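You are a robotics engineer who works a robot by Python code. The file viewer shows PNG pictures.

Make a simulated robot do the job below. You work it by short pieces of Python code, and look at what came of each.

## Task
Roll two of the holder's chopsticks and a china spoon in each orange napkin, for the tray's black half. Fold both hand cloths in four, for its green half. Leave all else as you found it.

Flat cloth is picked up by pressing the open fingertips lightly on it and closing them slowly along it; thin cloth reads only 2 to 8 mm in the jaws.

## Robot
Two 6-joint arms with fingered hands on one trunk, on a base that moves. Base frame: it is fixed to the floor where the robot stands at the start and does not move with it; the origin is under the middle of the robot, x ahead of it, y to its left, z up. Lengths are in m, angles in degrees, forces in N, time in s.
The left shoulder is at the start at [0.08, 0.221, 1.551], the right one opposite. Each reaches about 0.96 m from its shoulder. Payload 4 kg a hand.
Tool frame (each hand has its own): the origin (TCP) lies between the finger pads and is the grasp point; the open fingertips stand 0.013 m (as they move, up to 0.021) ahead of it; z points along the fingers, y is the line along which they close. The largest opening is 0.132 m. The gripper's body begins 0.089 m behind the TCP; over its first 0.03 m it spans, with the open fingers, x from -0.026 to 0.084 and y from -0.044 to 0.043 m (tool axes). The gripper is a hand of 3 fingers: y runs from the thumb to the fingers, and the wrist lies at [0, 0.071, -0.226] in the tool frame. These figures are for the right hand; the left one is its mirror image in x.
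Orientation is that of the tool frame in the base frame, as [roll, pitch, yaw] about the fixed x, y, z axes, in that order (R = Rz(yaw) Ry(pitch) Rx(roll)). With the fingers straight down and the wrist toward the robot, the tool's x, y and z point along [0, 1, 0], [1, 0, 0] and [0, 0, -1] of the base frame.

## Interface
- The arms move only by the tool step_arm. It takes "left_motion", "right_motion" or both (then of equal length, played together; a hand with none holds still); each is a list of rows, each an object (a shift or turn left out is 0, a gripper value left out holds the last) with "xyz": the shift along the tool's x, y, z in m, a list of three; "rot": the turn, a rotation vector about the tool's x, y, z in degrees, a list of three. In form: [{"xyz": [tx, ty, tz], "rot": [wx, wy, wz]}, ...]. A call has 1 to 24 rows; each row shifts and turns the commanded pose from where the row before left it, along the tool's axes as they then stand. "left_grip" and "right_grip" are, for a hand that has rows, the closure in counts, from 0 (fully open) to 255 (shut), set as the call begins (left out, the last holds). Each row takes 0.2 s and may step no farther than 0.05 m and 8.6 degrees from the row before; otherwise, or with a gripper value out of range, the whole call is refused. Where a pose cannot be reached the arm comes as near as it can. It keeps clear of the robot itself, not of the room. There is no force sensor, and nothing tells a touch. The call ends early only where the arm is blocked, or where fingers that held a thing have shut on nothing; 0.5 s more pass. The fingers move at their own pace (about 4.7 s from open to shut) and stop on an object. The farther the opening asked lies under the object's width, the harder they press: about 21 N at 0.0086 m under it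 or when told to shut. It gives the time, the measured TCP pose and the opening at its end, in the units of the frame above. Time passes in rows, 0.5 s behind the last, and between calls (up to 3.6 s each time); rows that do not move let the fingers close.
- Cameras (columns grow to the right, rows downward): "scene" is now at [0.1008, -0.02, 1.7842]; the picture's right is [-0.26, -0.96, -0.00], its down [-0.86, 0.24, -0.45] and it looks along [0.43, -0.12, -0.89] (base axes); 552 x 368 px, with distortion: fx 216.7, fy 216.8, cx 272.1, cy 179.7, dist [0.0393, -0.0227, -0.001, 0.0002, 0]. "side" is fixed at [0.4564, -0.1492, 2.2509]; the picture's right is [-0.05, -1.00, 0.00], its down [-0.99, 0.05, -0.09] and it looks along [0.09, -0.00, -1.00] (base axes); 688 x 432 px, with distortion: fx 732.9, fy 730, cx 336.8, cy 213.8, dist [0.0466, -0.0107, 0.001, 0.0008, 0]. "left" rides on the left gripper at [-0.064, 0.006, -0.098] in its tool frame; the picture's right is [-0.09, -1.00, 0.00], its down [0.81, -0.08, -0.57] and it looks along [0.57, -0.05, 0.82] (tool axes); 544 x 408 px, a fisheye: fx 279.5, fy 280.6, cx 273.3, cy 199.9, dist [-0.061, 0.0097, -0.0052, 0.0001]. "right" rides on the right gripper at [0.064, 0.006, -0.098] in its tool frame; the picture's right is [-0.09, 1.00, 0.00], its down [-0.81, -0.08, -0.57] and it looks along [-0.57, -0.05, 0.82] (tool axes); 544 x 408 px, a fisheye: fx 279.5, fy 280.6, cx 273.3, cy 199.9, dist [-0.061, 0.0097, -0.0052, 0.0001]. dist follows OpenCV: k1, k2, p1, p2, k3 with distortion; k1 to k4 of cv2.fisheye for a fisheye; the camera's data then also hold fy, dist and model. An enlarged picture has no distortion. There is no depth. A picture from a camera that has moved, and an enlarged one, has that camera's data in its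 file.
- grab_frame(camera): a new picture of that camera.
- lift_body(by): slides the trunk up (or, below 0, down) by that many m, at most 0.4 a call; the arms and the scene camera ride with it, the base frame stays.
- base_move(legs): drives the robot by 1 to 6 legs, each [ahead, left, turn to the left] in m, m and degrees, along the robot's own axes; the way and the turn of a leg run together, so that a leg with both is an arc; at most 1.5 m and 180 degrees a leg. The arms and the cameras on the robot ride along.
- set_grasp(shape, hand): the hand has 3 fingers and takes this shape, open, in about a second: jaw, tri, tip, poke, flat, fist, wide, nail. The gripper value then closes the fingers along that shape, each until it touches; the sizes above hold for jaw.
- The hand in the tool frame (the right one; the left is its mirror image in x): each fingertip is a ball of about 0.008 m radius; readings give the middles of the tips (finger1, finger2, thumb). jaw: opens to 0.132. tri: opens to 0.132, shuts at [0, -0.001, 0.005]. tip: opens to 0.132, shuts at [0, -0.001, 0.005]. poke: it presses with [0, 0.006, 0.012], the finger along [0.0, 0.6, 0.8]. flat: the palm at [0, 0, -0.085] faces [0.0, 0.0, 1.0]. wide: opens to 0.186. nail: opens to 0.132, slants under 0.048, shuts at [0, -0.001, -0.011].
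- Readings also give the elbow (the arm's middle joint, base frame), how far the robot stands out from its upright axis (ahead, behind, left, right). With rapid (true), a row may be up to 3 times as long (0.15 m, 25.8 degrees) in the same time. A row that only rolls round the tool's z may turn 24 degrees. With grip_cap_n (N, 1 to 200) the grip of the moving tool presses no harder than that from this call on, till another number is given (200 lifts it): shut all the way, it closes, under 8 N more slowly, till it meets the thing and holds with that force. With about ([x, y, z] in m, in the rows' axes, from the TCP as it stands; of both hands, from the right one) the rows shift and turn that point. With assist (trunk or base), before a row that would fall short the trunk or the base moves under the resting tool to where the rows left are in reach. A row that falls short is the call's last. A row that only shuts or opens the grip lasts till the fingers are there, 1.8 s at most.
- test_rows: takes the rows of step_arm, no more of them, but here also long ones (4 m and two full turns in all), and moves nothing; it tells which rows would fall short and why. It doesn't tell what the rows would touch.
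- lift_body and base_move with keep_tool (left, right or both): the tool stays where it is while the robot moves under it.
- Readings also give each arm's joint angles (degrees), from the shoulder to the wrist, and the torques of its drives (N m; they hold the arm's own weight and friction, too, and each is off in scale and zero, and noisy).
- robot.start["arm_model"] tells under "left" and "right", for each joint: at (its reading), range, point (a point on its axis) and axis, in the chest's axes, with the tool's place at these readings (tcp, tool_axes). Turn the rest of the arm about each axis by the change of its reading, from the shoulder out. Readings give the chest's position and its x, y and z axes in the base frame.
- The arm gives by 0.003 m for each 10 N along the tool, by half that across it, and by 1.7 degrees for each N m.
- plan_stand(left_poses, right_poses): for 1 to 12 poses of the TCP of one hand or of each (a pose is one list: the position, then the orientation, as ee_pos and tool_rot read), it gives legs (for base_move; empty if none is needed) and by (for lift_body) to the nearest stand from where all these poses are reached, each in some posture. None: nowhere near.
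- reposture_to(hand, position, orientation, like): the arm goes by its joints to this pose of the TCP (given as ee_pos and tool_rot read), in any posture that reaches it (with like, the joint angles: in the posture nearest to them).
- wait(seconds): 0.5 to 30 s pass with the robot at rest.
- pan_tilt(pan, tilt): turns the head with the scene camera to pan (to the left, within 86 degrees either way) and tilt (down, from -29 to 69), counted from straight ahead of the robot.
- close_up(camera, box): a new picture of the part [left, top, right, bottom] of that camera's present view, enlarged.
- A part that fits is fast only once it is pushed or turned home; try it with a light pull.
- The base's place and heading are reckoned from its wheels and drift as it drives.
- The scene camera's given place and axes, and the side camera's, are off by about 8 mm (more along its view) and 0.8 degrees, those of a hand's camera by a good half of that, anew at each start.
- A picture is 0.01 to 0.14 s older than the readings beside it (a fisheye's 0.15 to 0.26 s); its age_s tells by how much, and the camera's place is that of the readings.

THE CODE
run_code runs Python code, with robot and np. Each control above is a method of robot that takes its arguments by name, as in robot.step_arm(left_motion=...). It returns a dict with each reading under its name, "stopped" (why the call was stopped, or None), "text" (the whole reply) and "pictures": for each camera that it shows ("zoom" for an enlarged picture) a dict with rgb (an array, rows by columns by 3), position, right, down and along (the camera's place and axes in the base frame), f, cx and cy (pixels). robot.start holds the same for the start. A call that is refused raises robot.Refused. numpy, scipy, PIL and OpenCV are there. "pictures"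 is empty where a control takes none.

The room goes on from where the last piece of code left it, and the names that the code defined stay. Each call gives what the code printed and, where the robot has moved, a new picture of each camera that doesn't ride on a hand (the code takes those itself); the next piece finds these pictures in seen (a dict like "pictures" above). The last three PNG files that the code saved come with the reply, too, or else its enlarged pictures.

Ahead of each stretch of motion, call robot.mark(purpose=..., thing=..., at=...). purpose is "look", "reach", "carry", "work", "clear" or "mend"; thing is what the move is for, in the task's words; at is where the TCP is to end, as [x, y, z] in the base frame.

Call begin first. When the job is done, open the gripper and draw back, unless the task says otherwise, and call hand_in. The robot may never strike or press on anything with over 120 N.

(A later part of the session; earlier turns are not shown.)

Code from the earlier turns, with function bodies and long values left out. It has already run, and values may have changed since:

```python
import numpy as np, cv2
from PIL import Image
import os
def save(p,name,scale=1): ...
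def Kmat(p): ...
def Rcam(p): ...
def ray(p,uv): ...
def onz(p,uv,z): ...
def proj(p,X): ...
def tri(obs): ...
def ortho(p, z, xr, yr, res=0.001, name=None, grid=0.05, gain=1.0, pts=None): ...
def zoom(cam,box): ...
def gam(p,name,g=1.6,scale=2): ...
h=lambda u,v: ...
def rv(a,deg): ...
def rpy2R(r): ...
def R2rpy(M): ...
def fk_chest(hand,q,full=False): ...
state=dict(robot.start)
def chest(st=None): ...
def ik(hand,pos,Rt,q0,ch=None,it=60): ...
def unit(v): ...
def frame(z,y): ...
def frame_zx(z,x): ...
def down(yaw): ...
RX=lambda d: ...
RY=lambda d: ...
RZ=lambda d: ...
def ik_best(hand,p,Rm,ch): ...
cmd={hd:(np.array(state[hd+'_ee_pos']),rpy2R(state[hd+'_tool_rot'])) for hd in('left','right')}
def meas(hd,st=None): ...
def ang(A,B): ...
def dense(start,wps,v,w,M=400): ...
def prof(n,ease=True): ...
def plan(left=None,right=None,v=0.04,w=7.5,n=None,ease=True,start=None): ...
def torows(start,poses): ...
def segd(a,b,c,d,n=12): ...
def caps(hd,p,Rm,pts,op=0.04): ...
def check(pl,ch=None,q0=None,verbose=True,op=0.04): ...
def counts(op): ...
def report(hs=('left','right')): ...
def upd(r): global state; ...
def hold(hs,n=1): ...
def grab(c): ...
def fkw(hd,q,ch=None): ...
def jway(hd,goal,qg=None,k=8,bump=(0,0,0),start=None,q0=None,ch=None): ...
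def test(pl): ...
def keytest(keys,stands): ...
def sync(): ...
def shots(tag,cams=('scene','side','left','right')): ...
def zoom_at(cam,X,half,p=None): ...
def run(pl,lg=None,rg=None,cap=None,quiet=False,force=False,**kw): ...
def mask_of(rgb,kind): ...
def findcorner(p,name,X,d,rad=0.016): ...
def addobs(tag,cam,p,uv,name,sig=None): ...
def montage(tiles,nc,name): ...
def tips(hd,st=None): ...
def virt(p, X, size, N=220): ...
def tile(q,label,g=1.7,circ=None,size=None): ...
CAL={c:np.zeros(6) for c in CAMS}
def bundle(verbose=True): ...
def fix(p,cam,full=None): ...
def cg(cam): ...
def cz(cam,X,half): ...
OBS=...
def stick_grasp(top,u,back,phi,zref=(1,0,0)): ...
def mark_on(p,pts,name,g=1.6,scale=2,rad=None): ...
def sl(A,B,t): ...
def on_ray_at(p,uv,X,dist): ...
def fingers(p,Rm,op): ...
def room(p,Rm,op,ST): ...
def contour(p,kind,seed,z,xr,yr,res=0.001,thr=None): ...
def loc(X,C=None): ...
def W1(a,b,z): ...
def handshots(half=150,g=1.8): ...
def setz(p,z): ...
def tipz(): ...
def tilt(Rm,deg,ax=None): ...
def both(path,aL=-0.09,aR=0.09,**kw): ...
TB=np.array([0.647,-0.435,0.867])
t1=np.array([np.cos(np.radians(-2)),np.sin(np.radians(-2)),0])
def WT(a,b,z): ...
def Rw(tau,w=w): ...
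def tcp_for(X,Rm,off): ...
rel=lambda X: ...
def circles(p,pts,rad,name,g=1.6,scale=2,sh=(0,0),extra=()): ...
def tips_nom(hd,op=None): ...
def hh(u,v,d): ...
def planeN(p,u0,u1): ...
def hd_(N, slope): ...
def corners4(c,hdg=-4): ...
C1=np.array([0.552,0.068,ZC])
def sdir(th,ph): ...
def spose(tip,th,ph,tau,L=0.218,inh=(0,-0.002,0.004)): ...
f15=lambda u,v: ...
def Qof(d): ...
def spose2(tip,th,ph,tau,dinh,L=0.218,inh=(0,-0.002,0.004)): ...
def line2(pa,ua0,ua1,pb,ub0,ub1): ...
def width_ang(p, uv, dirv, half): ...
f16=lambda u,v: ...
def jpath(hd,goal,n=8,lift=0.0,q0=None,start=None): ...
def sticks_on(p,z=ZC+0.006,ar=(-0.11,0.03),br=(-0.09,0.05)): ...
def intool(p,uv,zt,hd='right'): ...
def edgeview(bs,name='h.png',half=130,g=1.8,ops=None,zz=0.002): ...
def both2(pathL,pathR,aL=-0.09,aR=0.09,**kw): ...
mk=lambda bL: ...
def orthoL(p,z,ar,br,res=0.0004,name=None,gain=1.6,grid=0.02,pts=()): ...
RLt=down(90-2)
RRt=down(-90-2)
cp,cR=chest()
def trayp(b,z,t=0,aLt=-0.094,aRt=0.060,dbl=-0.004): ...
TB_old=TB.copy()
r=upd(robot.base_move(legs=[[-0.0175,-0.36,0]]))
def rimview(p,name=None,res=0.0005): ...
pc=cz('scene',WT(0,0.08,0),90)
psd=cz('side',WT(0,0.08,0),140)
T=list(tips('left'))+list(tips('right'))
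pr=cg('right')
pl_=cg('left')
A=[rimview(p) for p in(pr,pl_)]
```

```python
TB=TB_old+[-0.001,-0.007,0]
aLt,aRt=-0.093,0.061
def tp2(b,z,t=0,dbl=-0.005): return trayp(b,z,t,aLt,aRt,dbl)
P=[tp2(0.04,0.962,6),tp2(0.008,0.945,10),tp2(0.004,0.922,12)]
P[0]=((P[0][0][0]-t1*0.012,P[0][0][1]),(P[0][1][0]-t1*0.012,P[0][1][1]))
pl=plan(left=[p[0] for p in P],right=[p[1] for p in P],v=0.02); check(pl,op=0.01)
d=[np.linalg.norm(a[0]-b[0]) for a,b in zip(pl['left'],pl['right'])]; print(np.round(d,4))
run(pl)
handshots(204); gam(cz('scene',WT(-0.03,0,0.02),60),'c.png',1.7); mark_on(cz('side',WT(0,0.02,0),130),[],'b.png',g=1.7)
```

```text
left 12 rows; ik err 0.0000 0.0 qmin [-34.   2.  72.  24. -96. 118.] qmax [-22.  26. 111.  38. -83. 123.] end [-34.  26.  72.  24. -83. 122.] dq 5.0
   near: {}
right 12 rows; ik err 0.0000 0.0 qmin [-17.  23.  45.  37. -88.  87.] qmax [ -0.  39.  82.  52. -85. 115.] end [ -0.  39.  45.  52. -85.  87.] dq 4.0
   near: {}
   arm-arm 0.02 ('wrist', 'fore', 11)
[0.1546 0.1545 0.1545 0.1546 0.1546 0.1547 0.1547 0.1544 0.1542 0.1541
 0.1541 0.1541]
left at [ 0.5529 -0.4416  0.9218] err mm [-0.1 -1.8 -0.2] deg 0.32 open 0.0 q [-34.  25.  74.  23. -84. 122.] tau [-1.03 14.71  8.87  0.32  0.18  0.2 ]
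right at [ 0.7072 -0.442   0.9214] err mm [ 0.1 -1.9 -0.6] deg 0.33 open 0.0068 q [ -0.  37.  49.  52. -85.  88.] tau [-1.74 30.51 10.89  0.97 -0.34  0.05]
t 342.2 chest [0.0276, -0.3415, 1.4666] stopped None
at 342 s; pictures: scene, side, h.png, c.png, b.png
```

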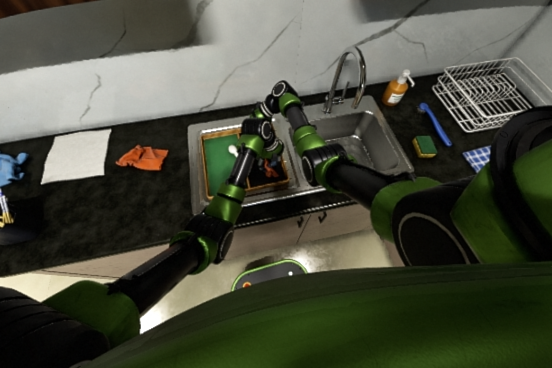

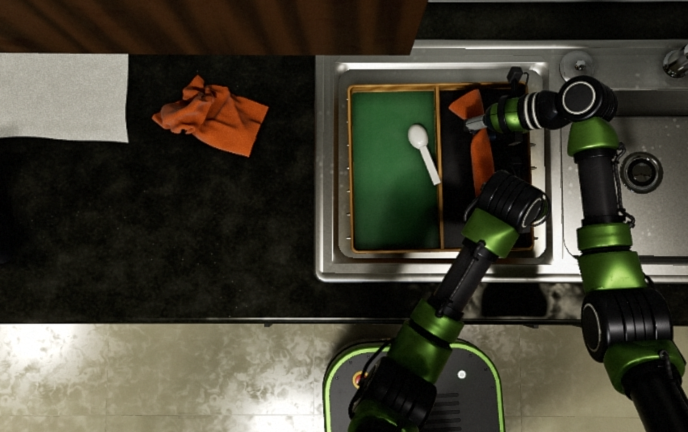

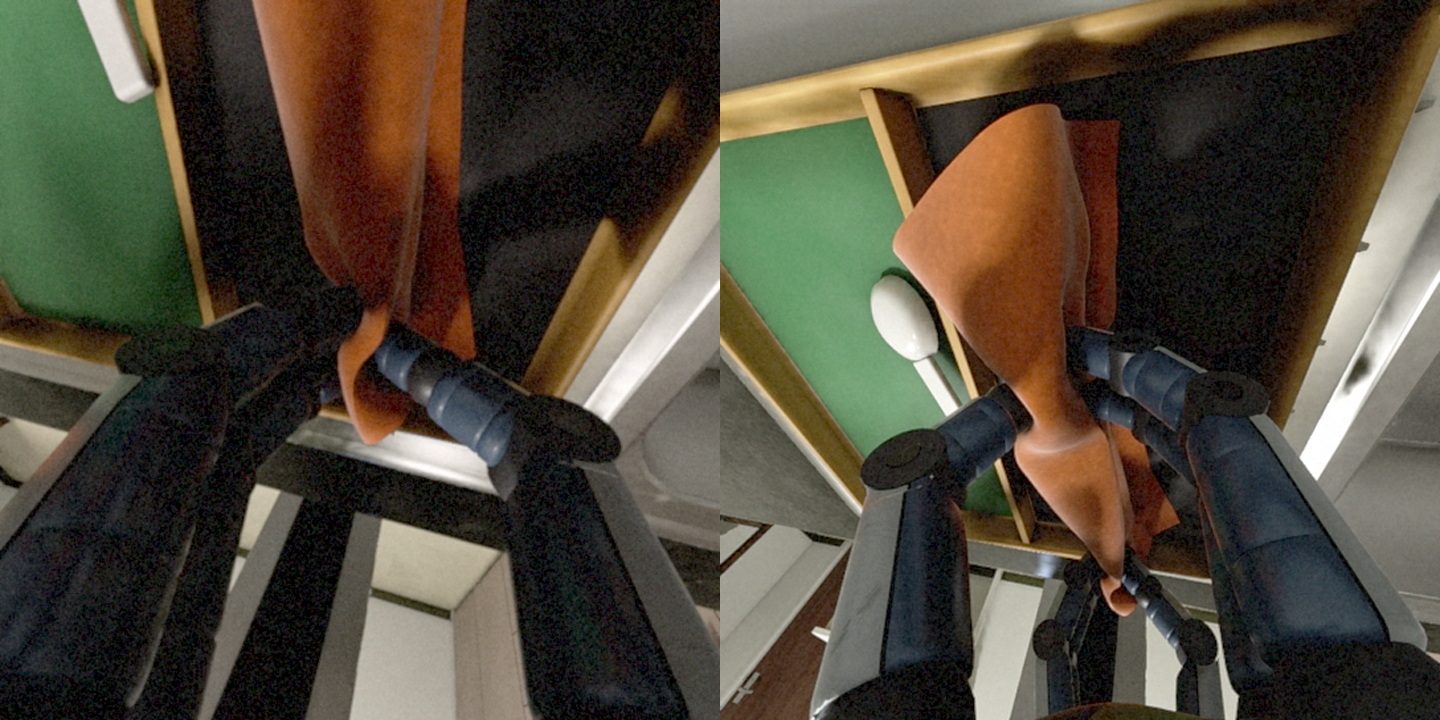

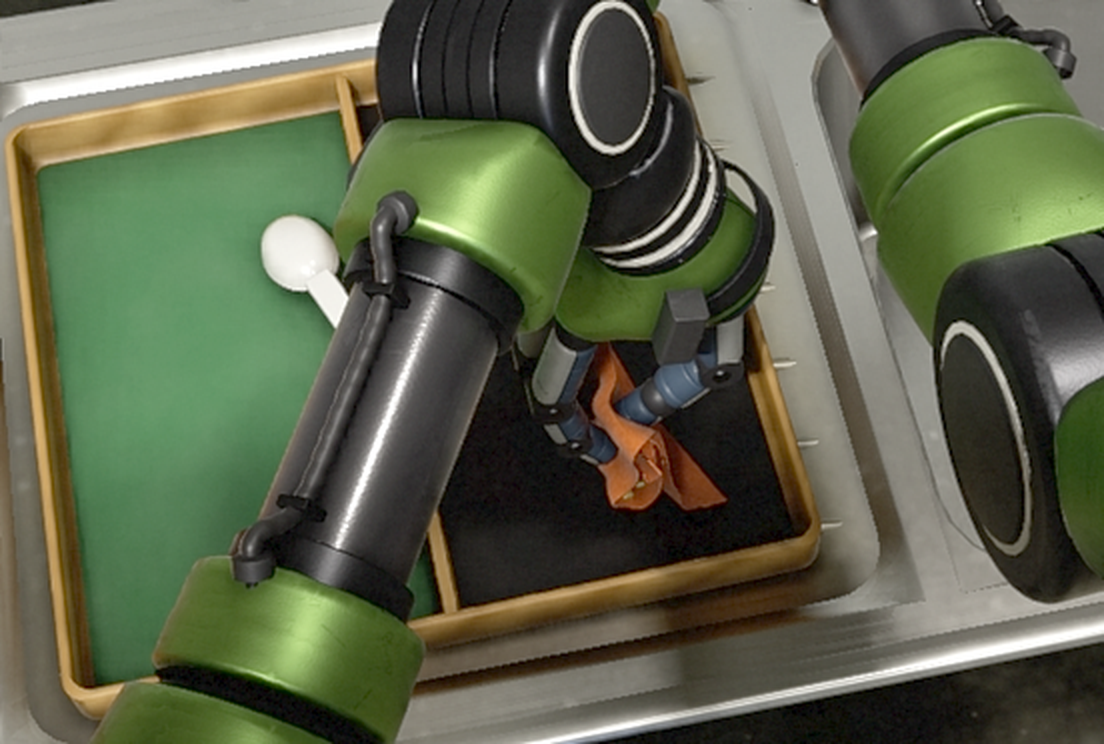

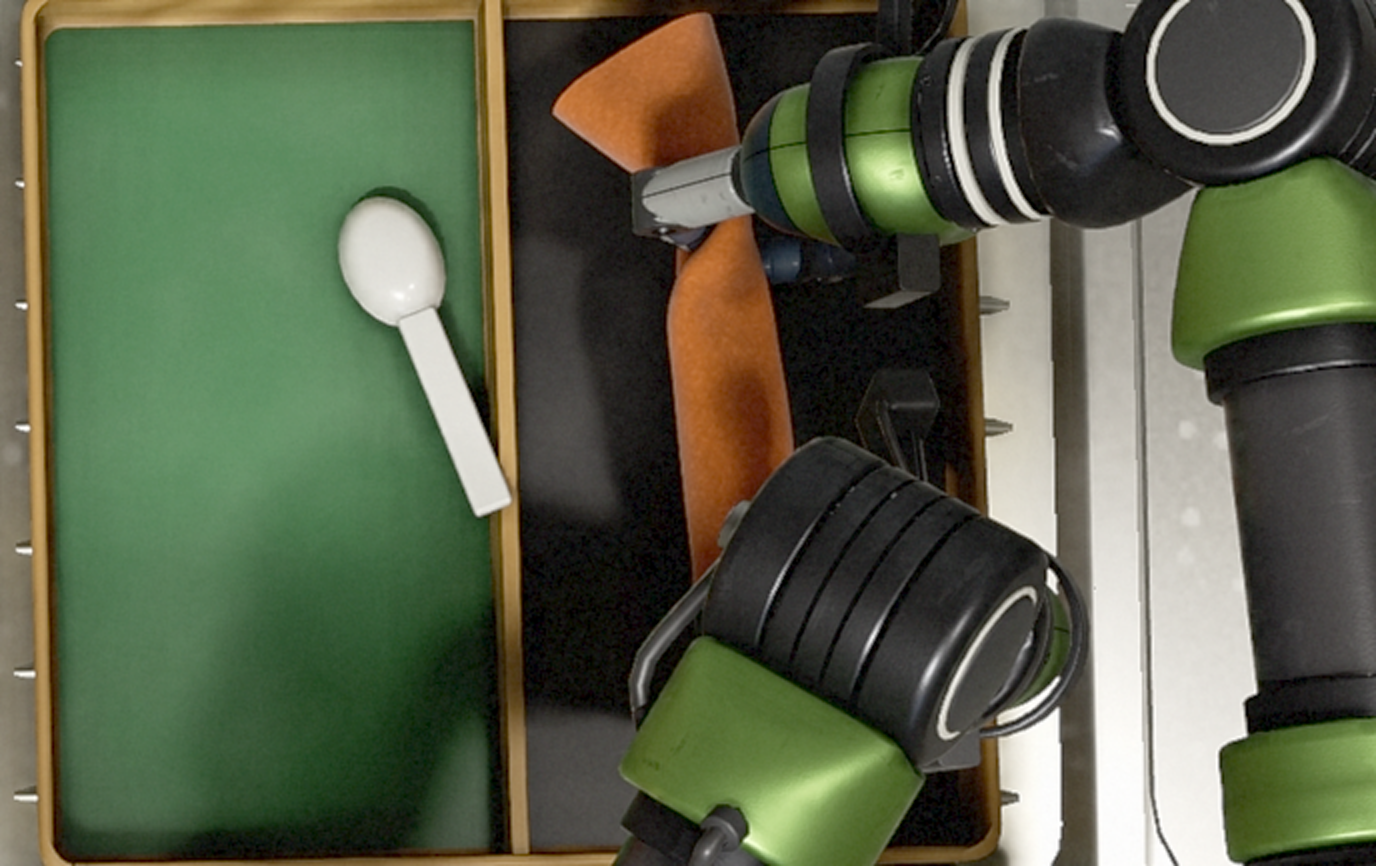

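```python
P=[tp2(0.018,0.938,14),tp2(0.034,0.940,16),tp2(0.018,0.927,16),tp2(-0.005,0.916,13),tp2(-0.022,0.903,8)]
pl=plan(left=[p[0] for p in P],right=[p[1] for p in P],v=0.011); check(pl,op=0.01)
run(pl)
handshots(204); gam(cz('scene',WT(-0.08,0,0.02),35),'c.png',1.7); mark_on(cz('side',WT(0,0.02,0),130),[],'b.png',g=1.7)
```

```text
left 12 rows; ik err 0.0000 0.0 qmin [-35.  25.  68.  20. -89. 120.] qmax [-32.  27.  77.  27. -77. 123.] end [-34.  27.  68.  27. -77. 120.] dq 2.0
   near: {}
right 12 rows; ik err 0.0000 0.0 qmin [ -2.  38.  43.  48. -86.  85.] qmax [  1.  39.  49.  56. -84.  90.] end [  1.  39.  43.  48. -84.  85.] dq 2.0
   near: {}
   arm-arm 0.018 ('wrist', 'fore', 8)
left at [ 0.5522 -0.4676  0.903 ] err mm [ 0.1 -1.9  0. ] deg 0.32 open 0.0 q [-35.  26.  69.  27. -78. 121.] tau [-1.44 15.69  9.38  0.5   0.45  0.11]
right at [ 0.7062 -0.468   0.9026] err mm [ 0.  -1.9 -0.4] deg 0.44 open 0.0068 q [  1.  38.  46.  48. -85.  86.] tau [-1.46 29.91 11.33  0.86 -0.52  0.03]
t 345.1 chest [0.0276, -0.3417, 1.4666] stopped None
at 345 s; pictures: scene, side, h.png, c.png, b.png
```

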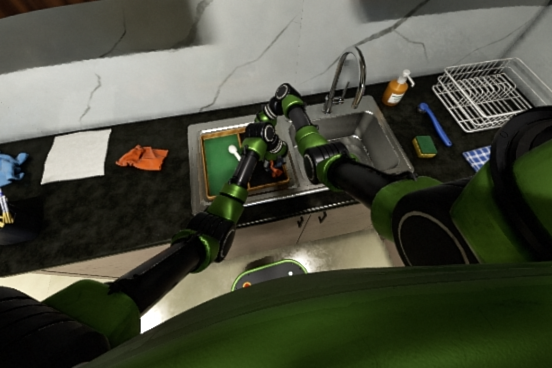

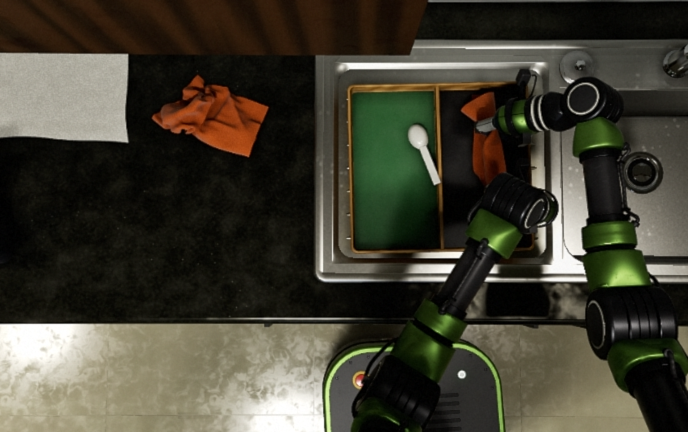

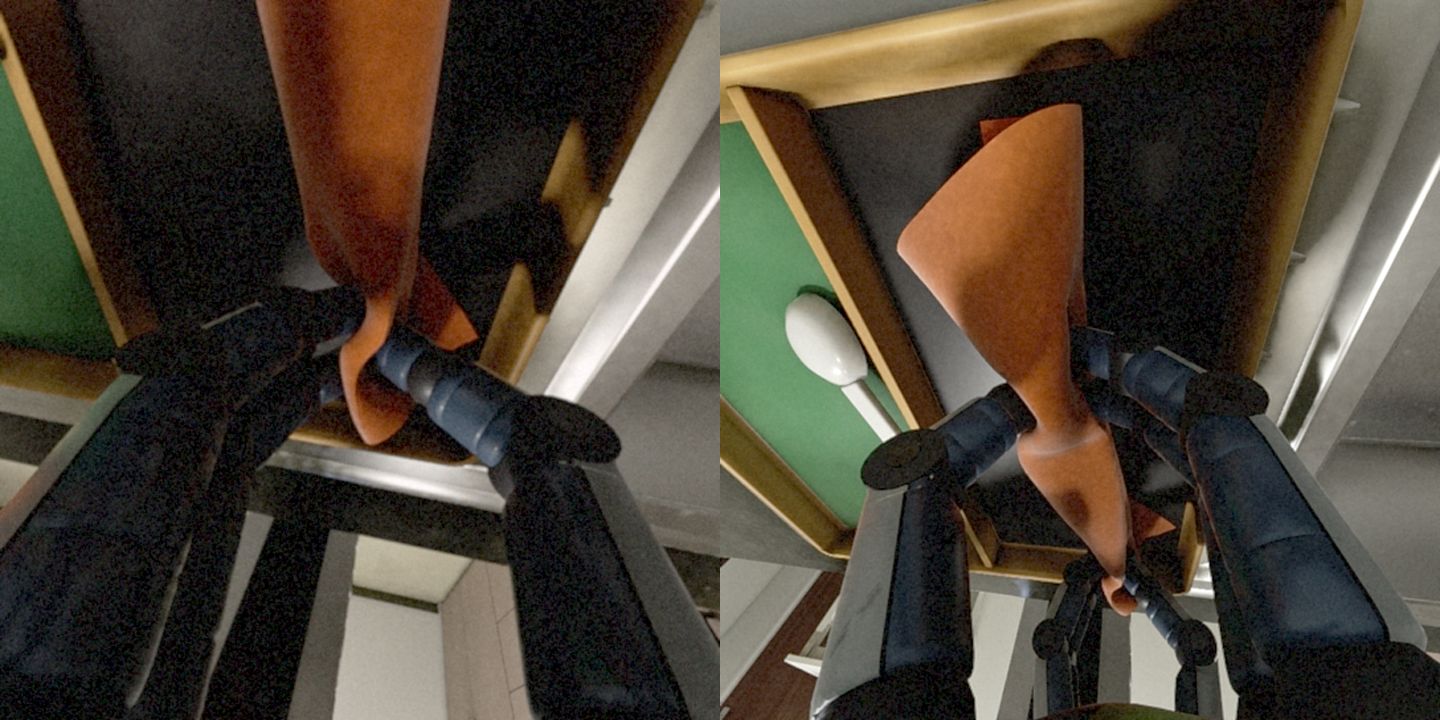

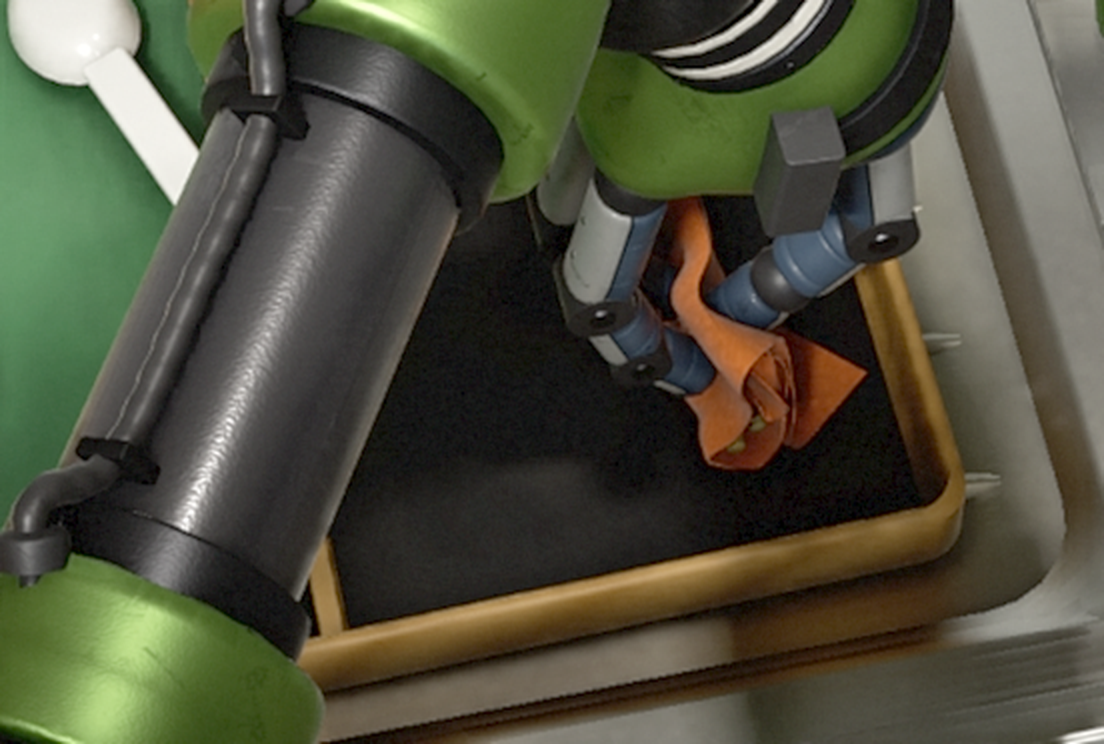

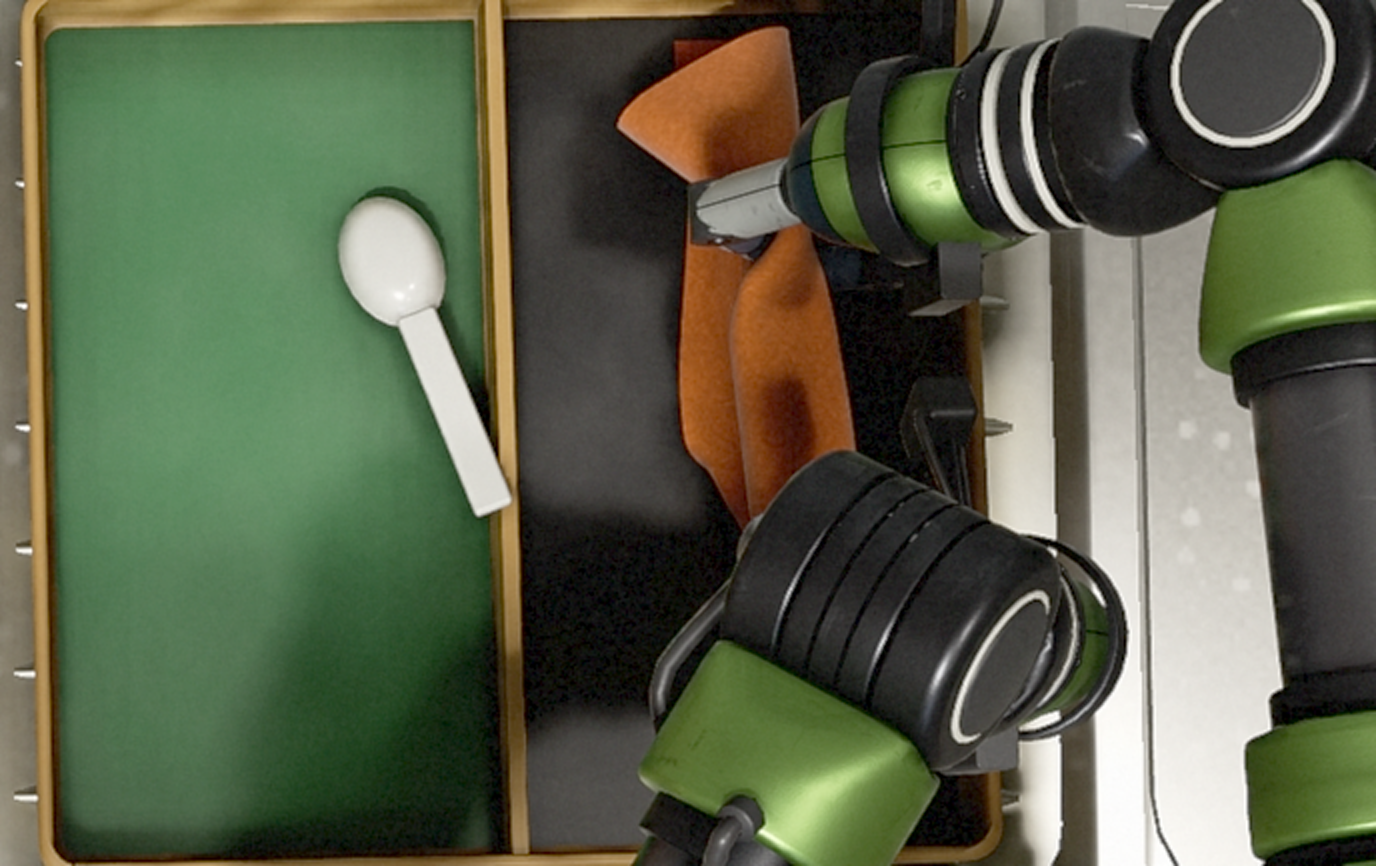

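```python
P=[tp2(-0.031,0.895,3),tp2(-0.037,0.888,0,dbl=-0.003)]
pl=plan(left=[p[0] for p in P],right=[p[1] for p in P],v=0.008)
run(pl)
handshots(204); os.replace('h.png','a.png')
robot.mark(purpose='clear',thing='first roll in the black half',at=WT(aRt,-0.02,0.08).round(3).tolist())
P=[tp2(-0.026,0.891,-3,dbl=-0.003)]
pl=plan(left=[p[0] for p in P],right=[p[1] for p in P],n=6,ease=False)
for hd in pl: pl[hd]+=[pl[hd][-1]]*1
run(pl,lg=counts(0.045),rg=counts(0.050))
handshots(204); mark_on(cz('side',WT(0,0.02,0),130),[],'b.png',g=1.7)
```

```text
left at [ 0.5515 -0.48    0.8883] err mm [-0.2 -1.3  0.3] deg 0.28 open 0.0 q [-33.  24.  68.  35. -72. 116.] tau [-0.19 14.08  8.17  0.73  0.42  0.09]
right at [ 0.7052 -0.482   0.8879] err mm [-0.5 -0.9 -0.1] deg 0.45 open 0.0068 q [ -1.  38.  45.  41. -83.  87.] tau [-1.57 31.03 10.25  0.51 -0.26 -0.1 ]
t 346.2 chest [0.0274, -0.3411, 1.4667] stopped None
left at [ 0.5513 -0.4696  0.8907] err mm [-0.7 -1.9 -0.3] deg 0.14 open 0.045 q [-31.  22.  70.  39. -73. 114.] tau [-0.16 14.62  9.13  0.57  0.33  0.04]
right at [ 0.7061 -0.4716  0.8912] err mm [ 0.  -1.5  0.2] deg 0.36 open 0.0499 q [ -3.  38.  46.  38. -82.  90.] tau [-1.43 29.14 10.28  0.5  -0.34  0.06]
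t 347.9 chest [0.0273, -0.3412, 1.4666] stopped None
at 348 s; pictures: scene, side, a.png, h.png, b.png
```

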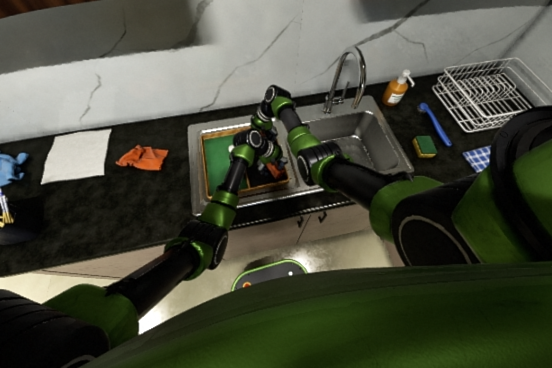

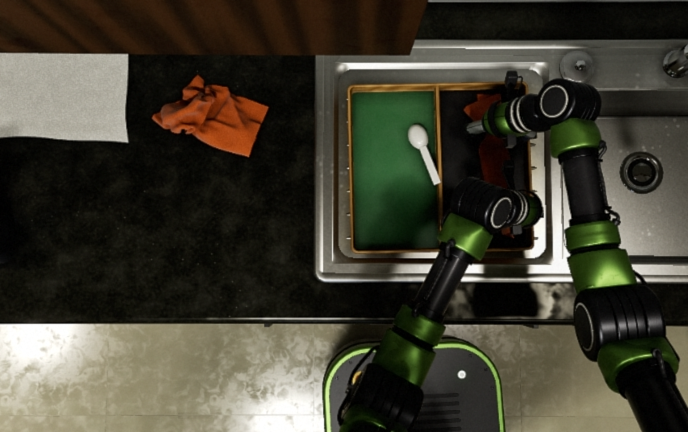

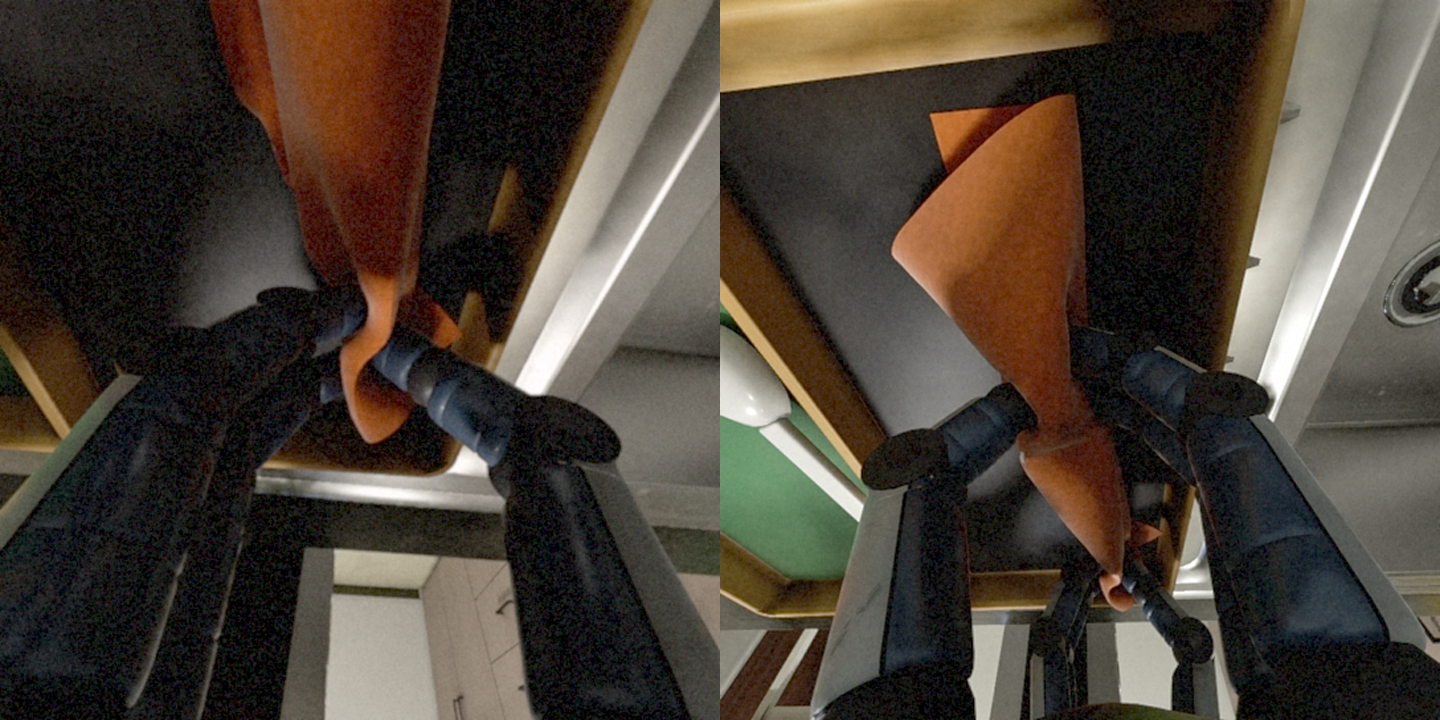

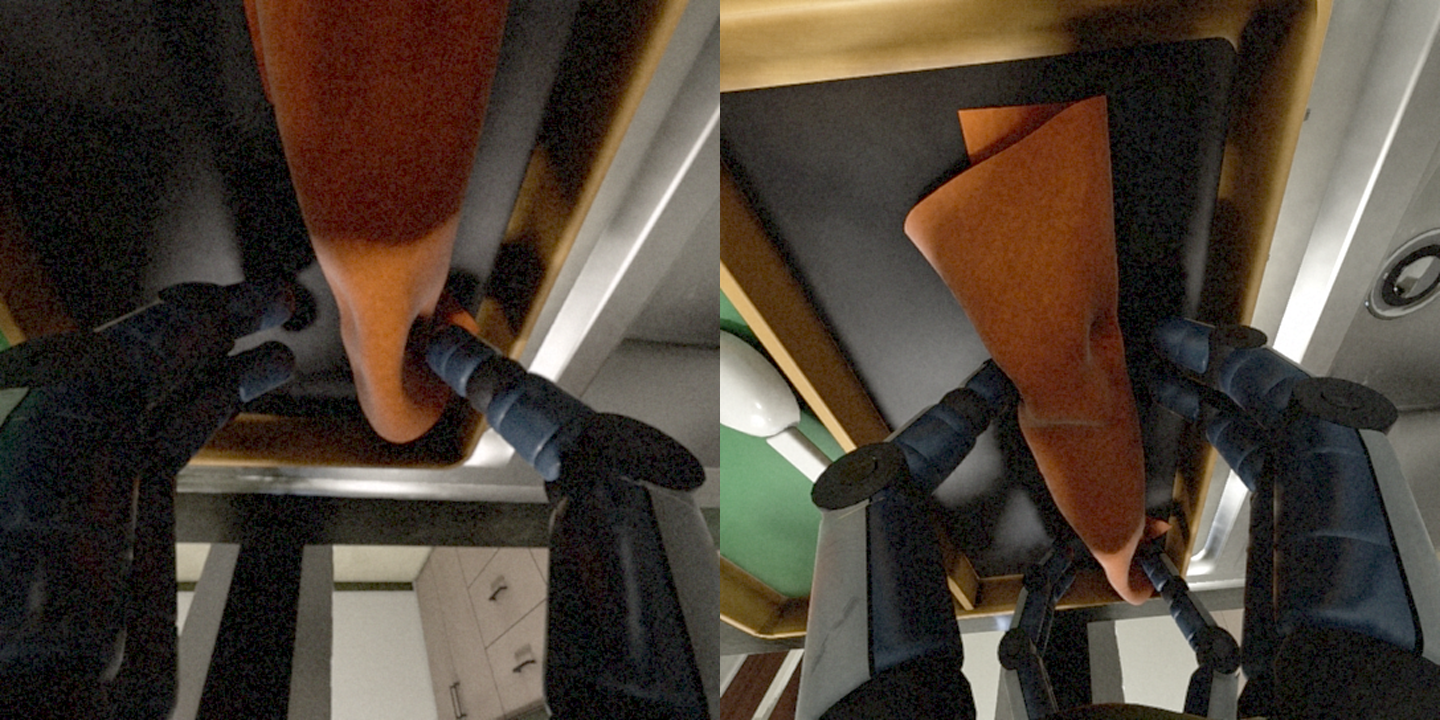

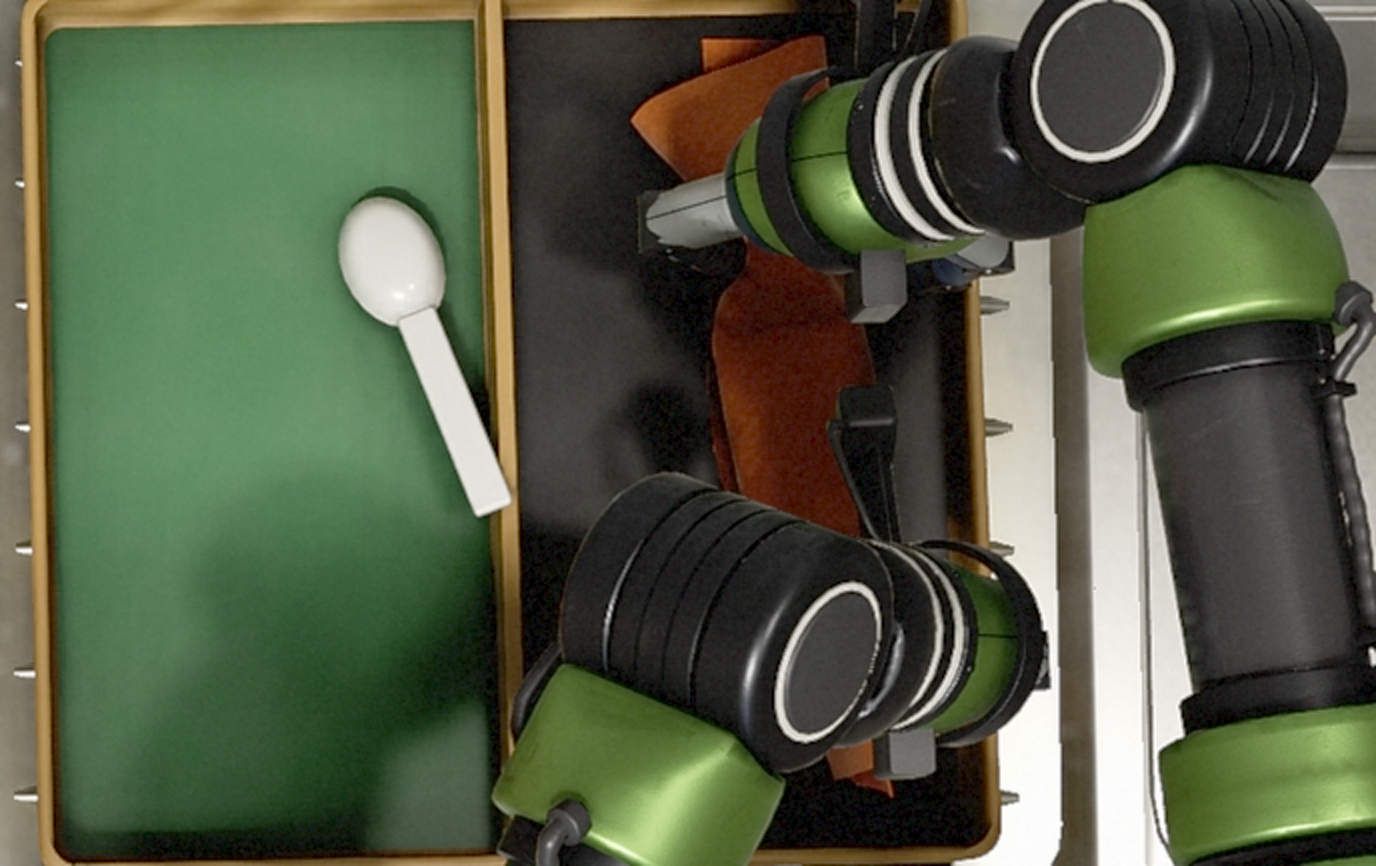

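```python
sync(); pL,pR=cmd['left'][0],cmd['right'][0]
pl=plan(left=[(pL+[0,-0.002,0.012],cmd['left'][1])],right=[(pR+[0,0.005,0.010],cmd['right'][1])],n=3,ease=False)
run(pl,lg=counts(0.062),rg=counts(0.070),quiet=True)
pL,pR=cmd['left'][0],cmd['right'][0]
wl=[(pL+[0,0,0.045],RLt),([0.52,-0.33,0.985],down(100)),([0.53,-0.17,0.99],down(115))]
wr=[(pR+[0,0,0.045],RRt),([0.66,-0.53,0.985],down(-100)),([0.56,-0.585,0.99],down(-115))]
pl=plan(left=wl,right=wr,n=13); check(pl,op=0.06)
run(pl)
zs=cz('side',WT(0,0.0,0),100); gam(zs,'a.png',1.6,2); gam(cz('scene',WT(0,-0.02,0),45),'b.png',1.6,2)
```

```text
left 13 rows; ik err 0.0000 0.0 qmin [-32.   5.  73.  33. -97. 117.] qmax [  2.  24. 111.  37. -76. 128.] end [  2.   6. 111.  36. -97. 124.] dq 8.0
   near: {}
right 13 rows; ik err 0.0000 0.0 qmin [  -3.   11.   49.   38. -101.   92.] qmax [ 12.  38. 104.  40. -84. 116.] end [  12.   11.  104.   40. -101.  116.] dq 7.0
   near: {}
   arm-arm 0.02 ('palm', 'fore', 1)
left at [ 0.5312 -0.1707  0.9907] err mm [ 1.2 -0.7  0.7] deg 0.30 open 0.0617 q [  2.   5. 111.  37. -97. 124.] tau [-0.8   9.16  8.3   0.42  0.51  0.19]
right at [ 0.5601 -0.5851  0.9901] err mm [ 0.1 -0.1  0.1] deg 0.14 open 0.0685 q [  12.   11.  104.   40. -101.  116.] tau [-1.29 17.71 10.36  0.65 -0.05  0.02]
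t 352.8 chest [0.0262, -0.3407, 1.4665] stopped None
at 353 s; pictures: scene, side, a.png, b.png
```

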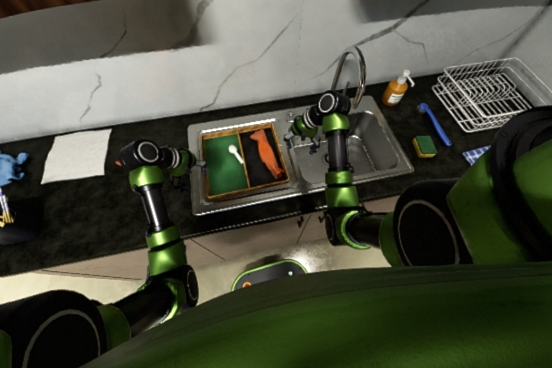

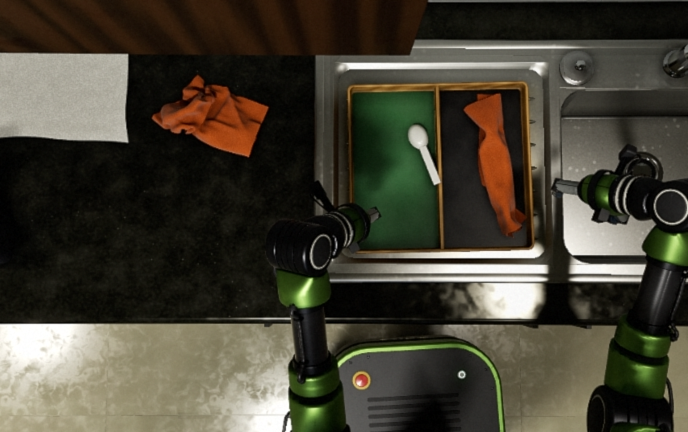

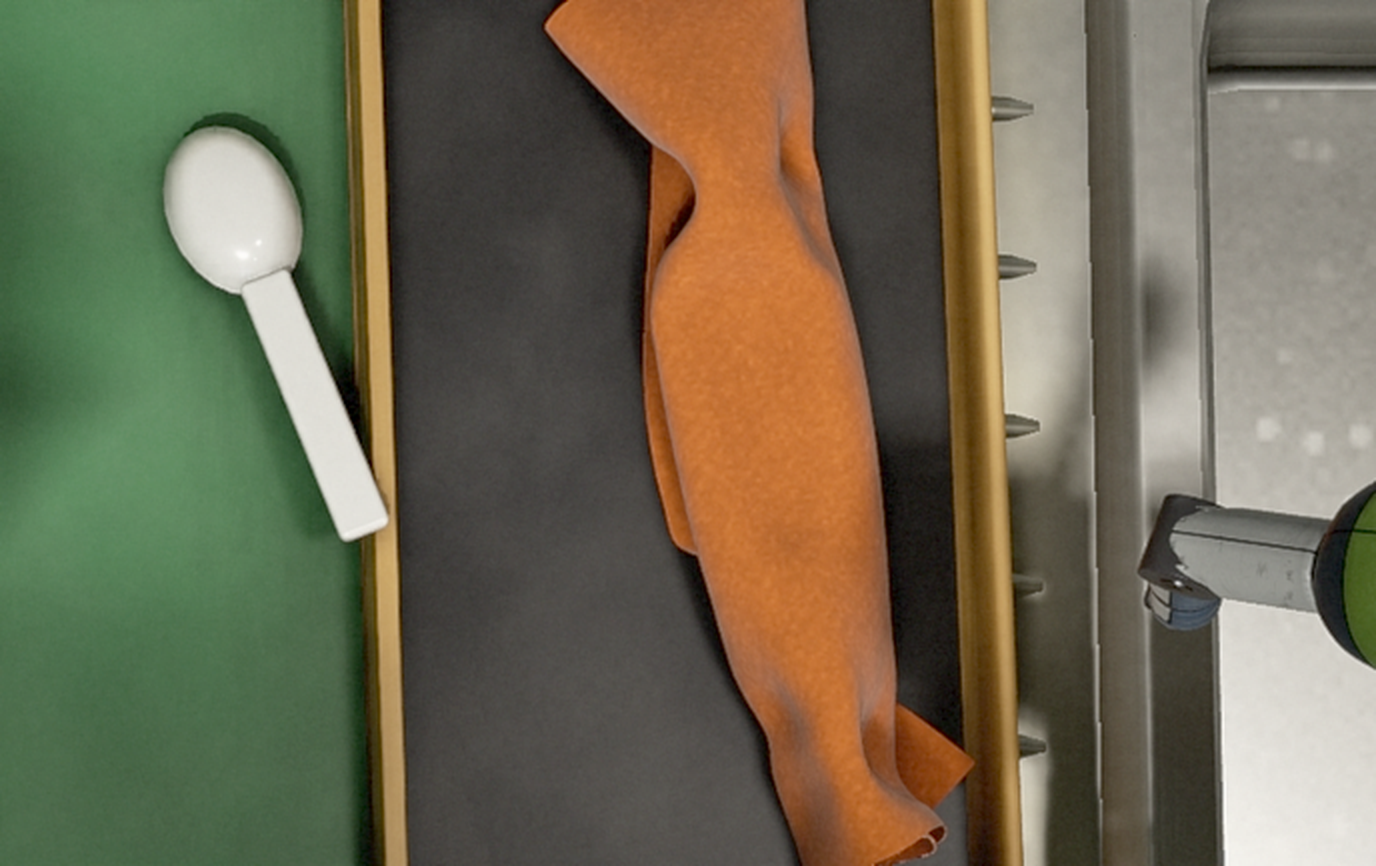

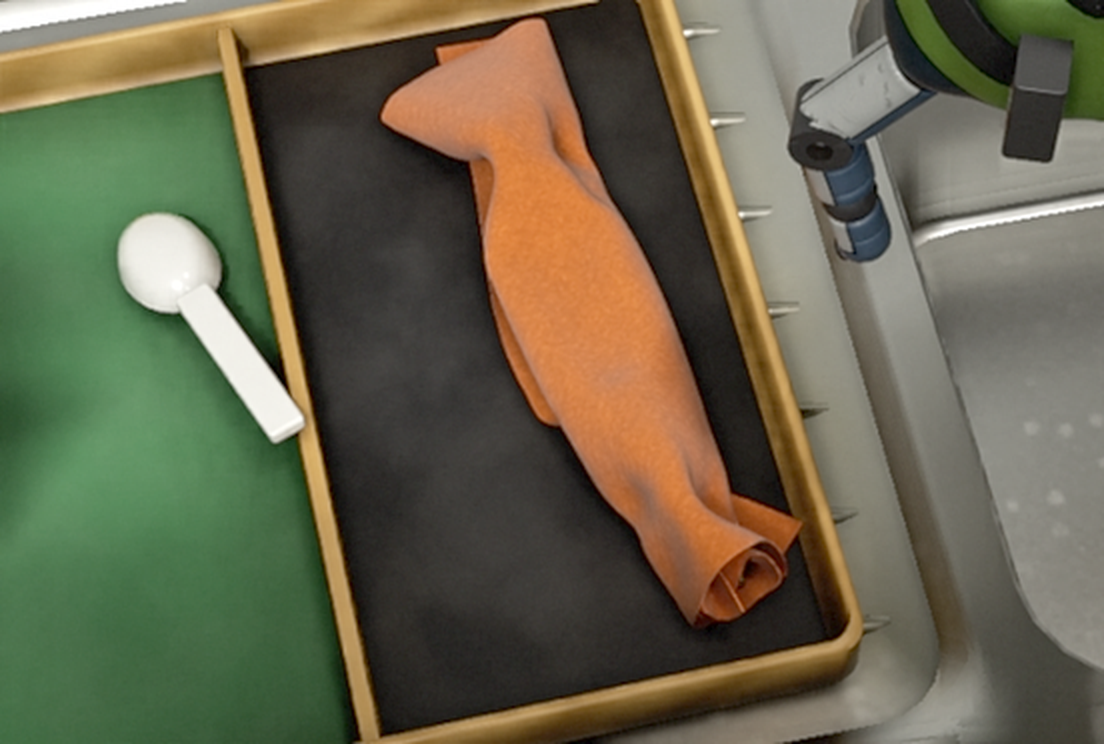

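```python
robot.mark(purpose='reach',thing='second orange napkin',at=[0.79,0.05,0.90])
r=upd(robot.base_move(legs=[[0.0175,0.36,0]])); print(r['stopped'], state['robot x, y, heading']); sync(); report()
pc=cz('scene',WT(0,0.08,0),90); psd=cz('side',WT(0,0.08,0),140)
Image.fromarray(np.hstack([rimview(pc),rimview(psd)])).save('a.png')
XN=np.array([0.78,0.07,0.87])
zs=cz('side',XN,75); gam(zs,'b.png',1.7,2); zc=cz('scene',XN,35); gam(zc,'c.png',1.6,2)
```

```text
None [0.0401, 0.022, 0.3]
left at [0.5481 0.187  0.9914] err mm [0. 0. 0.] deg 0.00 open 0.0617 q [  2.   5. 111.  37. -97. 124.] tau [-0.24  9.71  8.55  0.46  0.4   0.09]
right at [ 0.5777 -0.2272  0.9897] err mm [0. 0. 0.] deg 0.00 open 0.0685 q [  12.   11.  104.   39. -101.  116.] tau [-2.180e+00  1.924e+01  1.005e+01  5.800e-01 -3.000e-02  1.000e-02]
t 355.3 chest [0.0433, 0.0155, 1.4666] stopped None
at 355 s; pictures: scene, side, a.png, b.png, c.png
```

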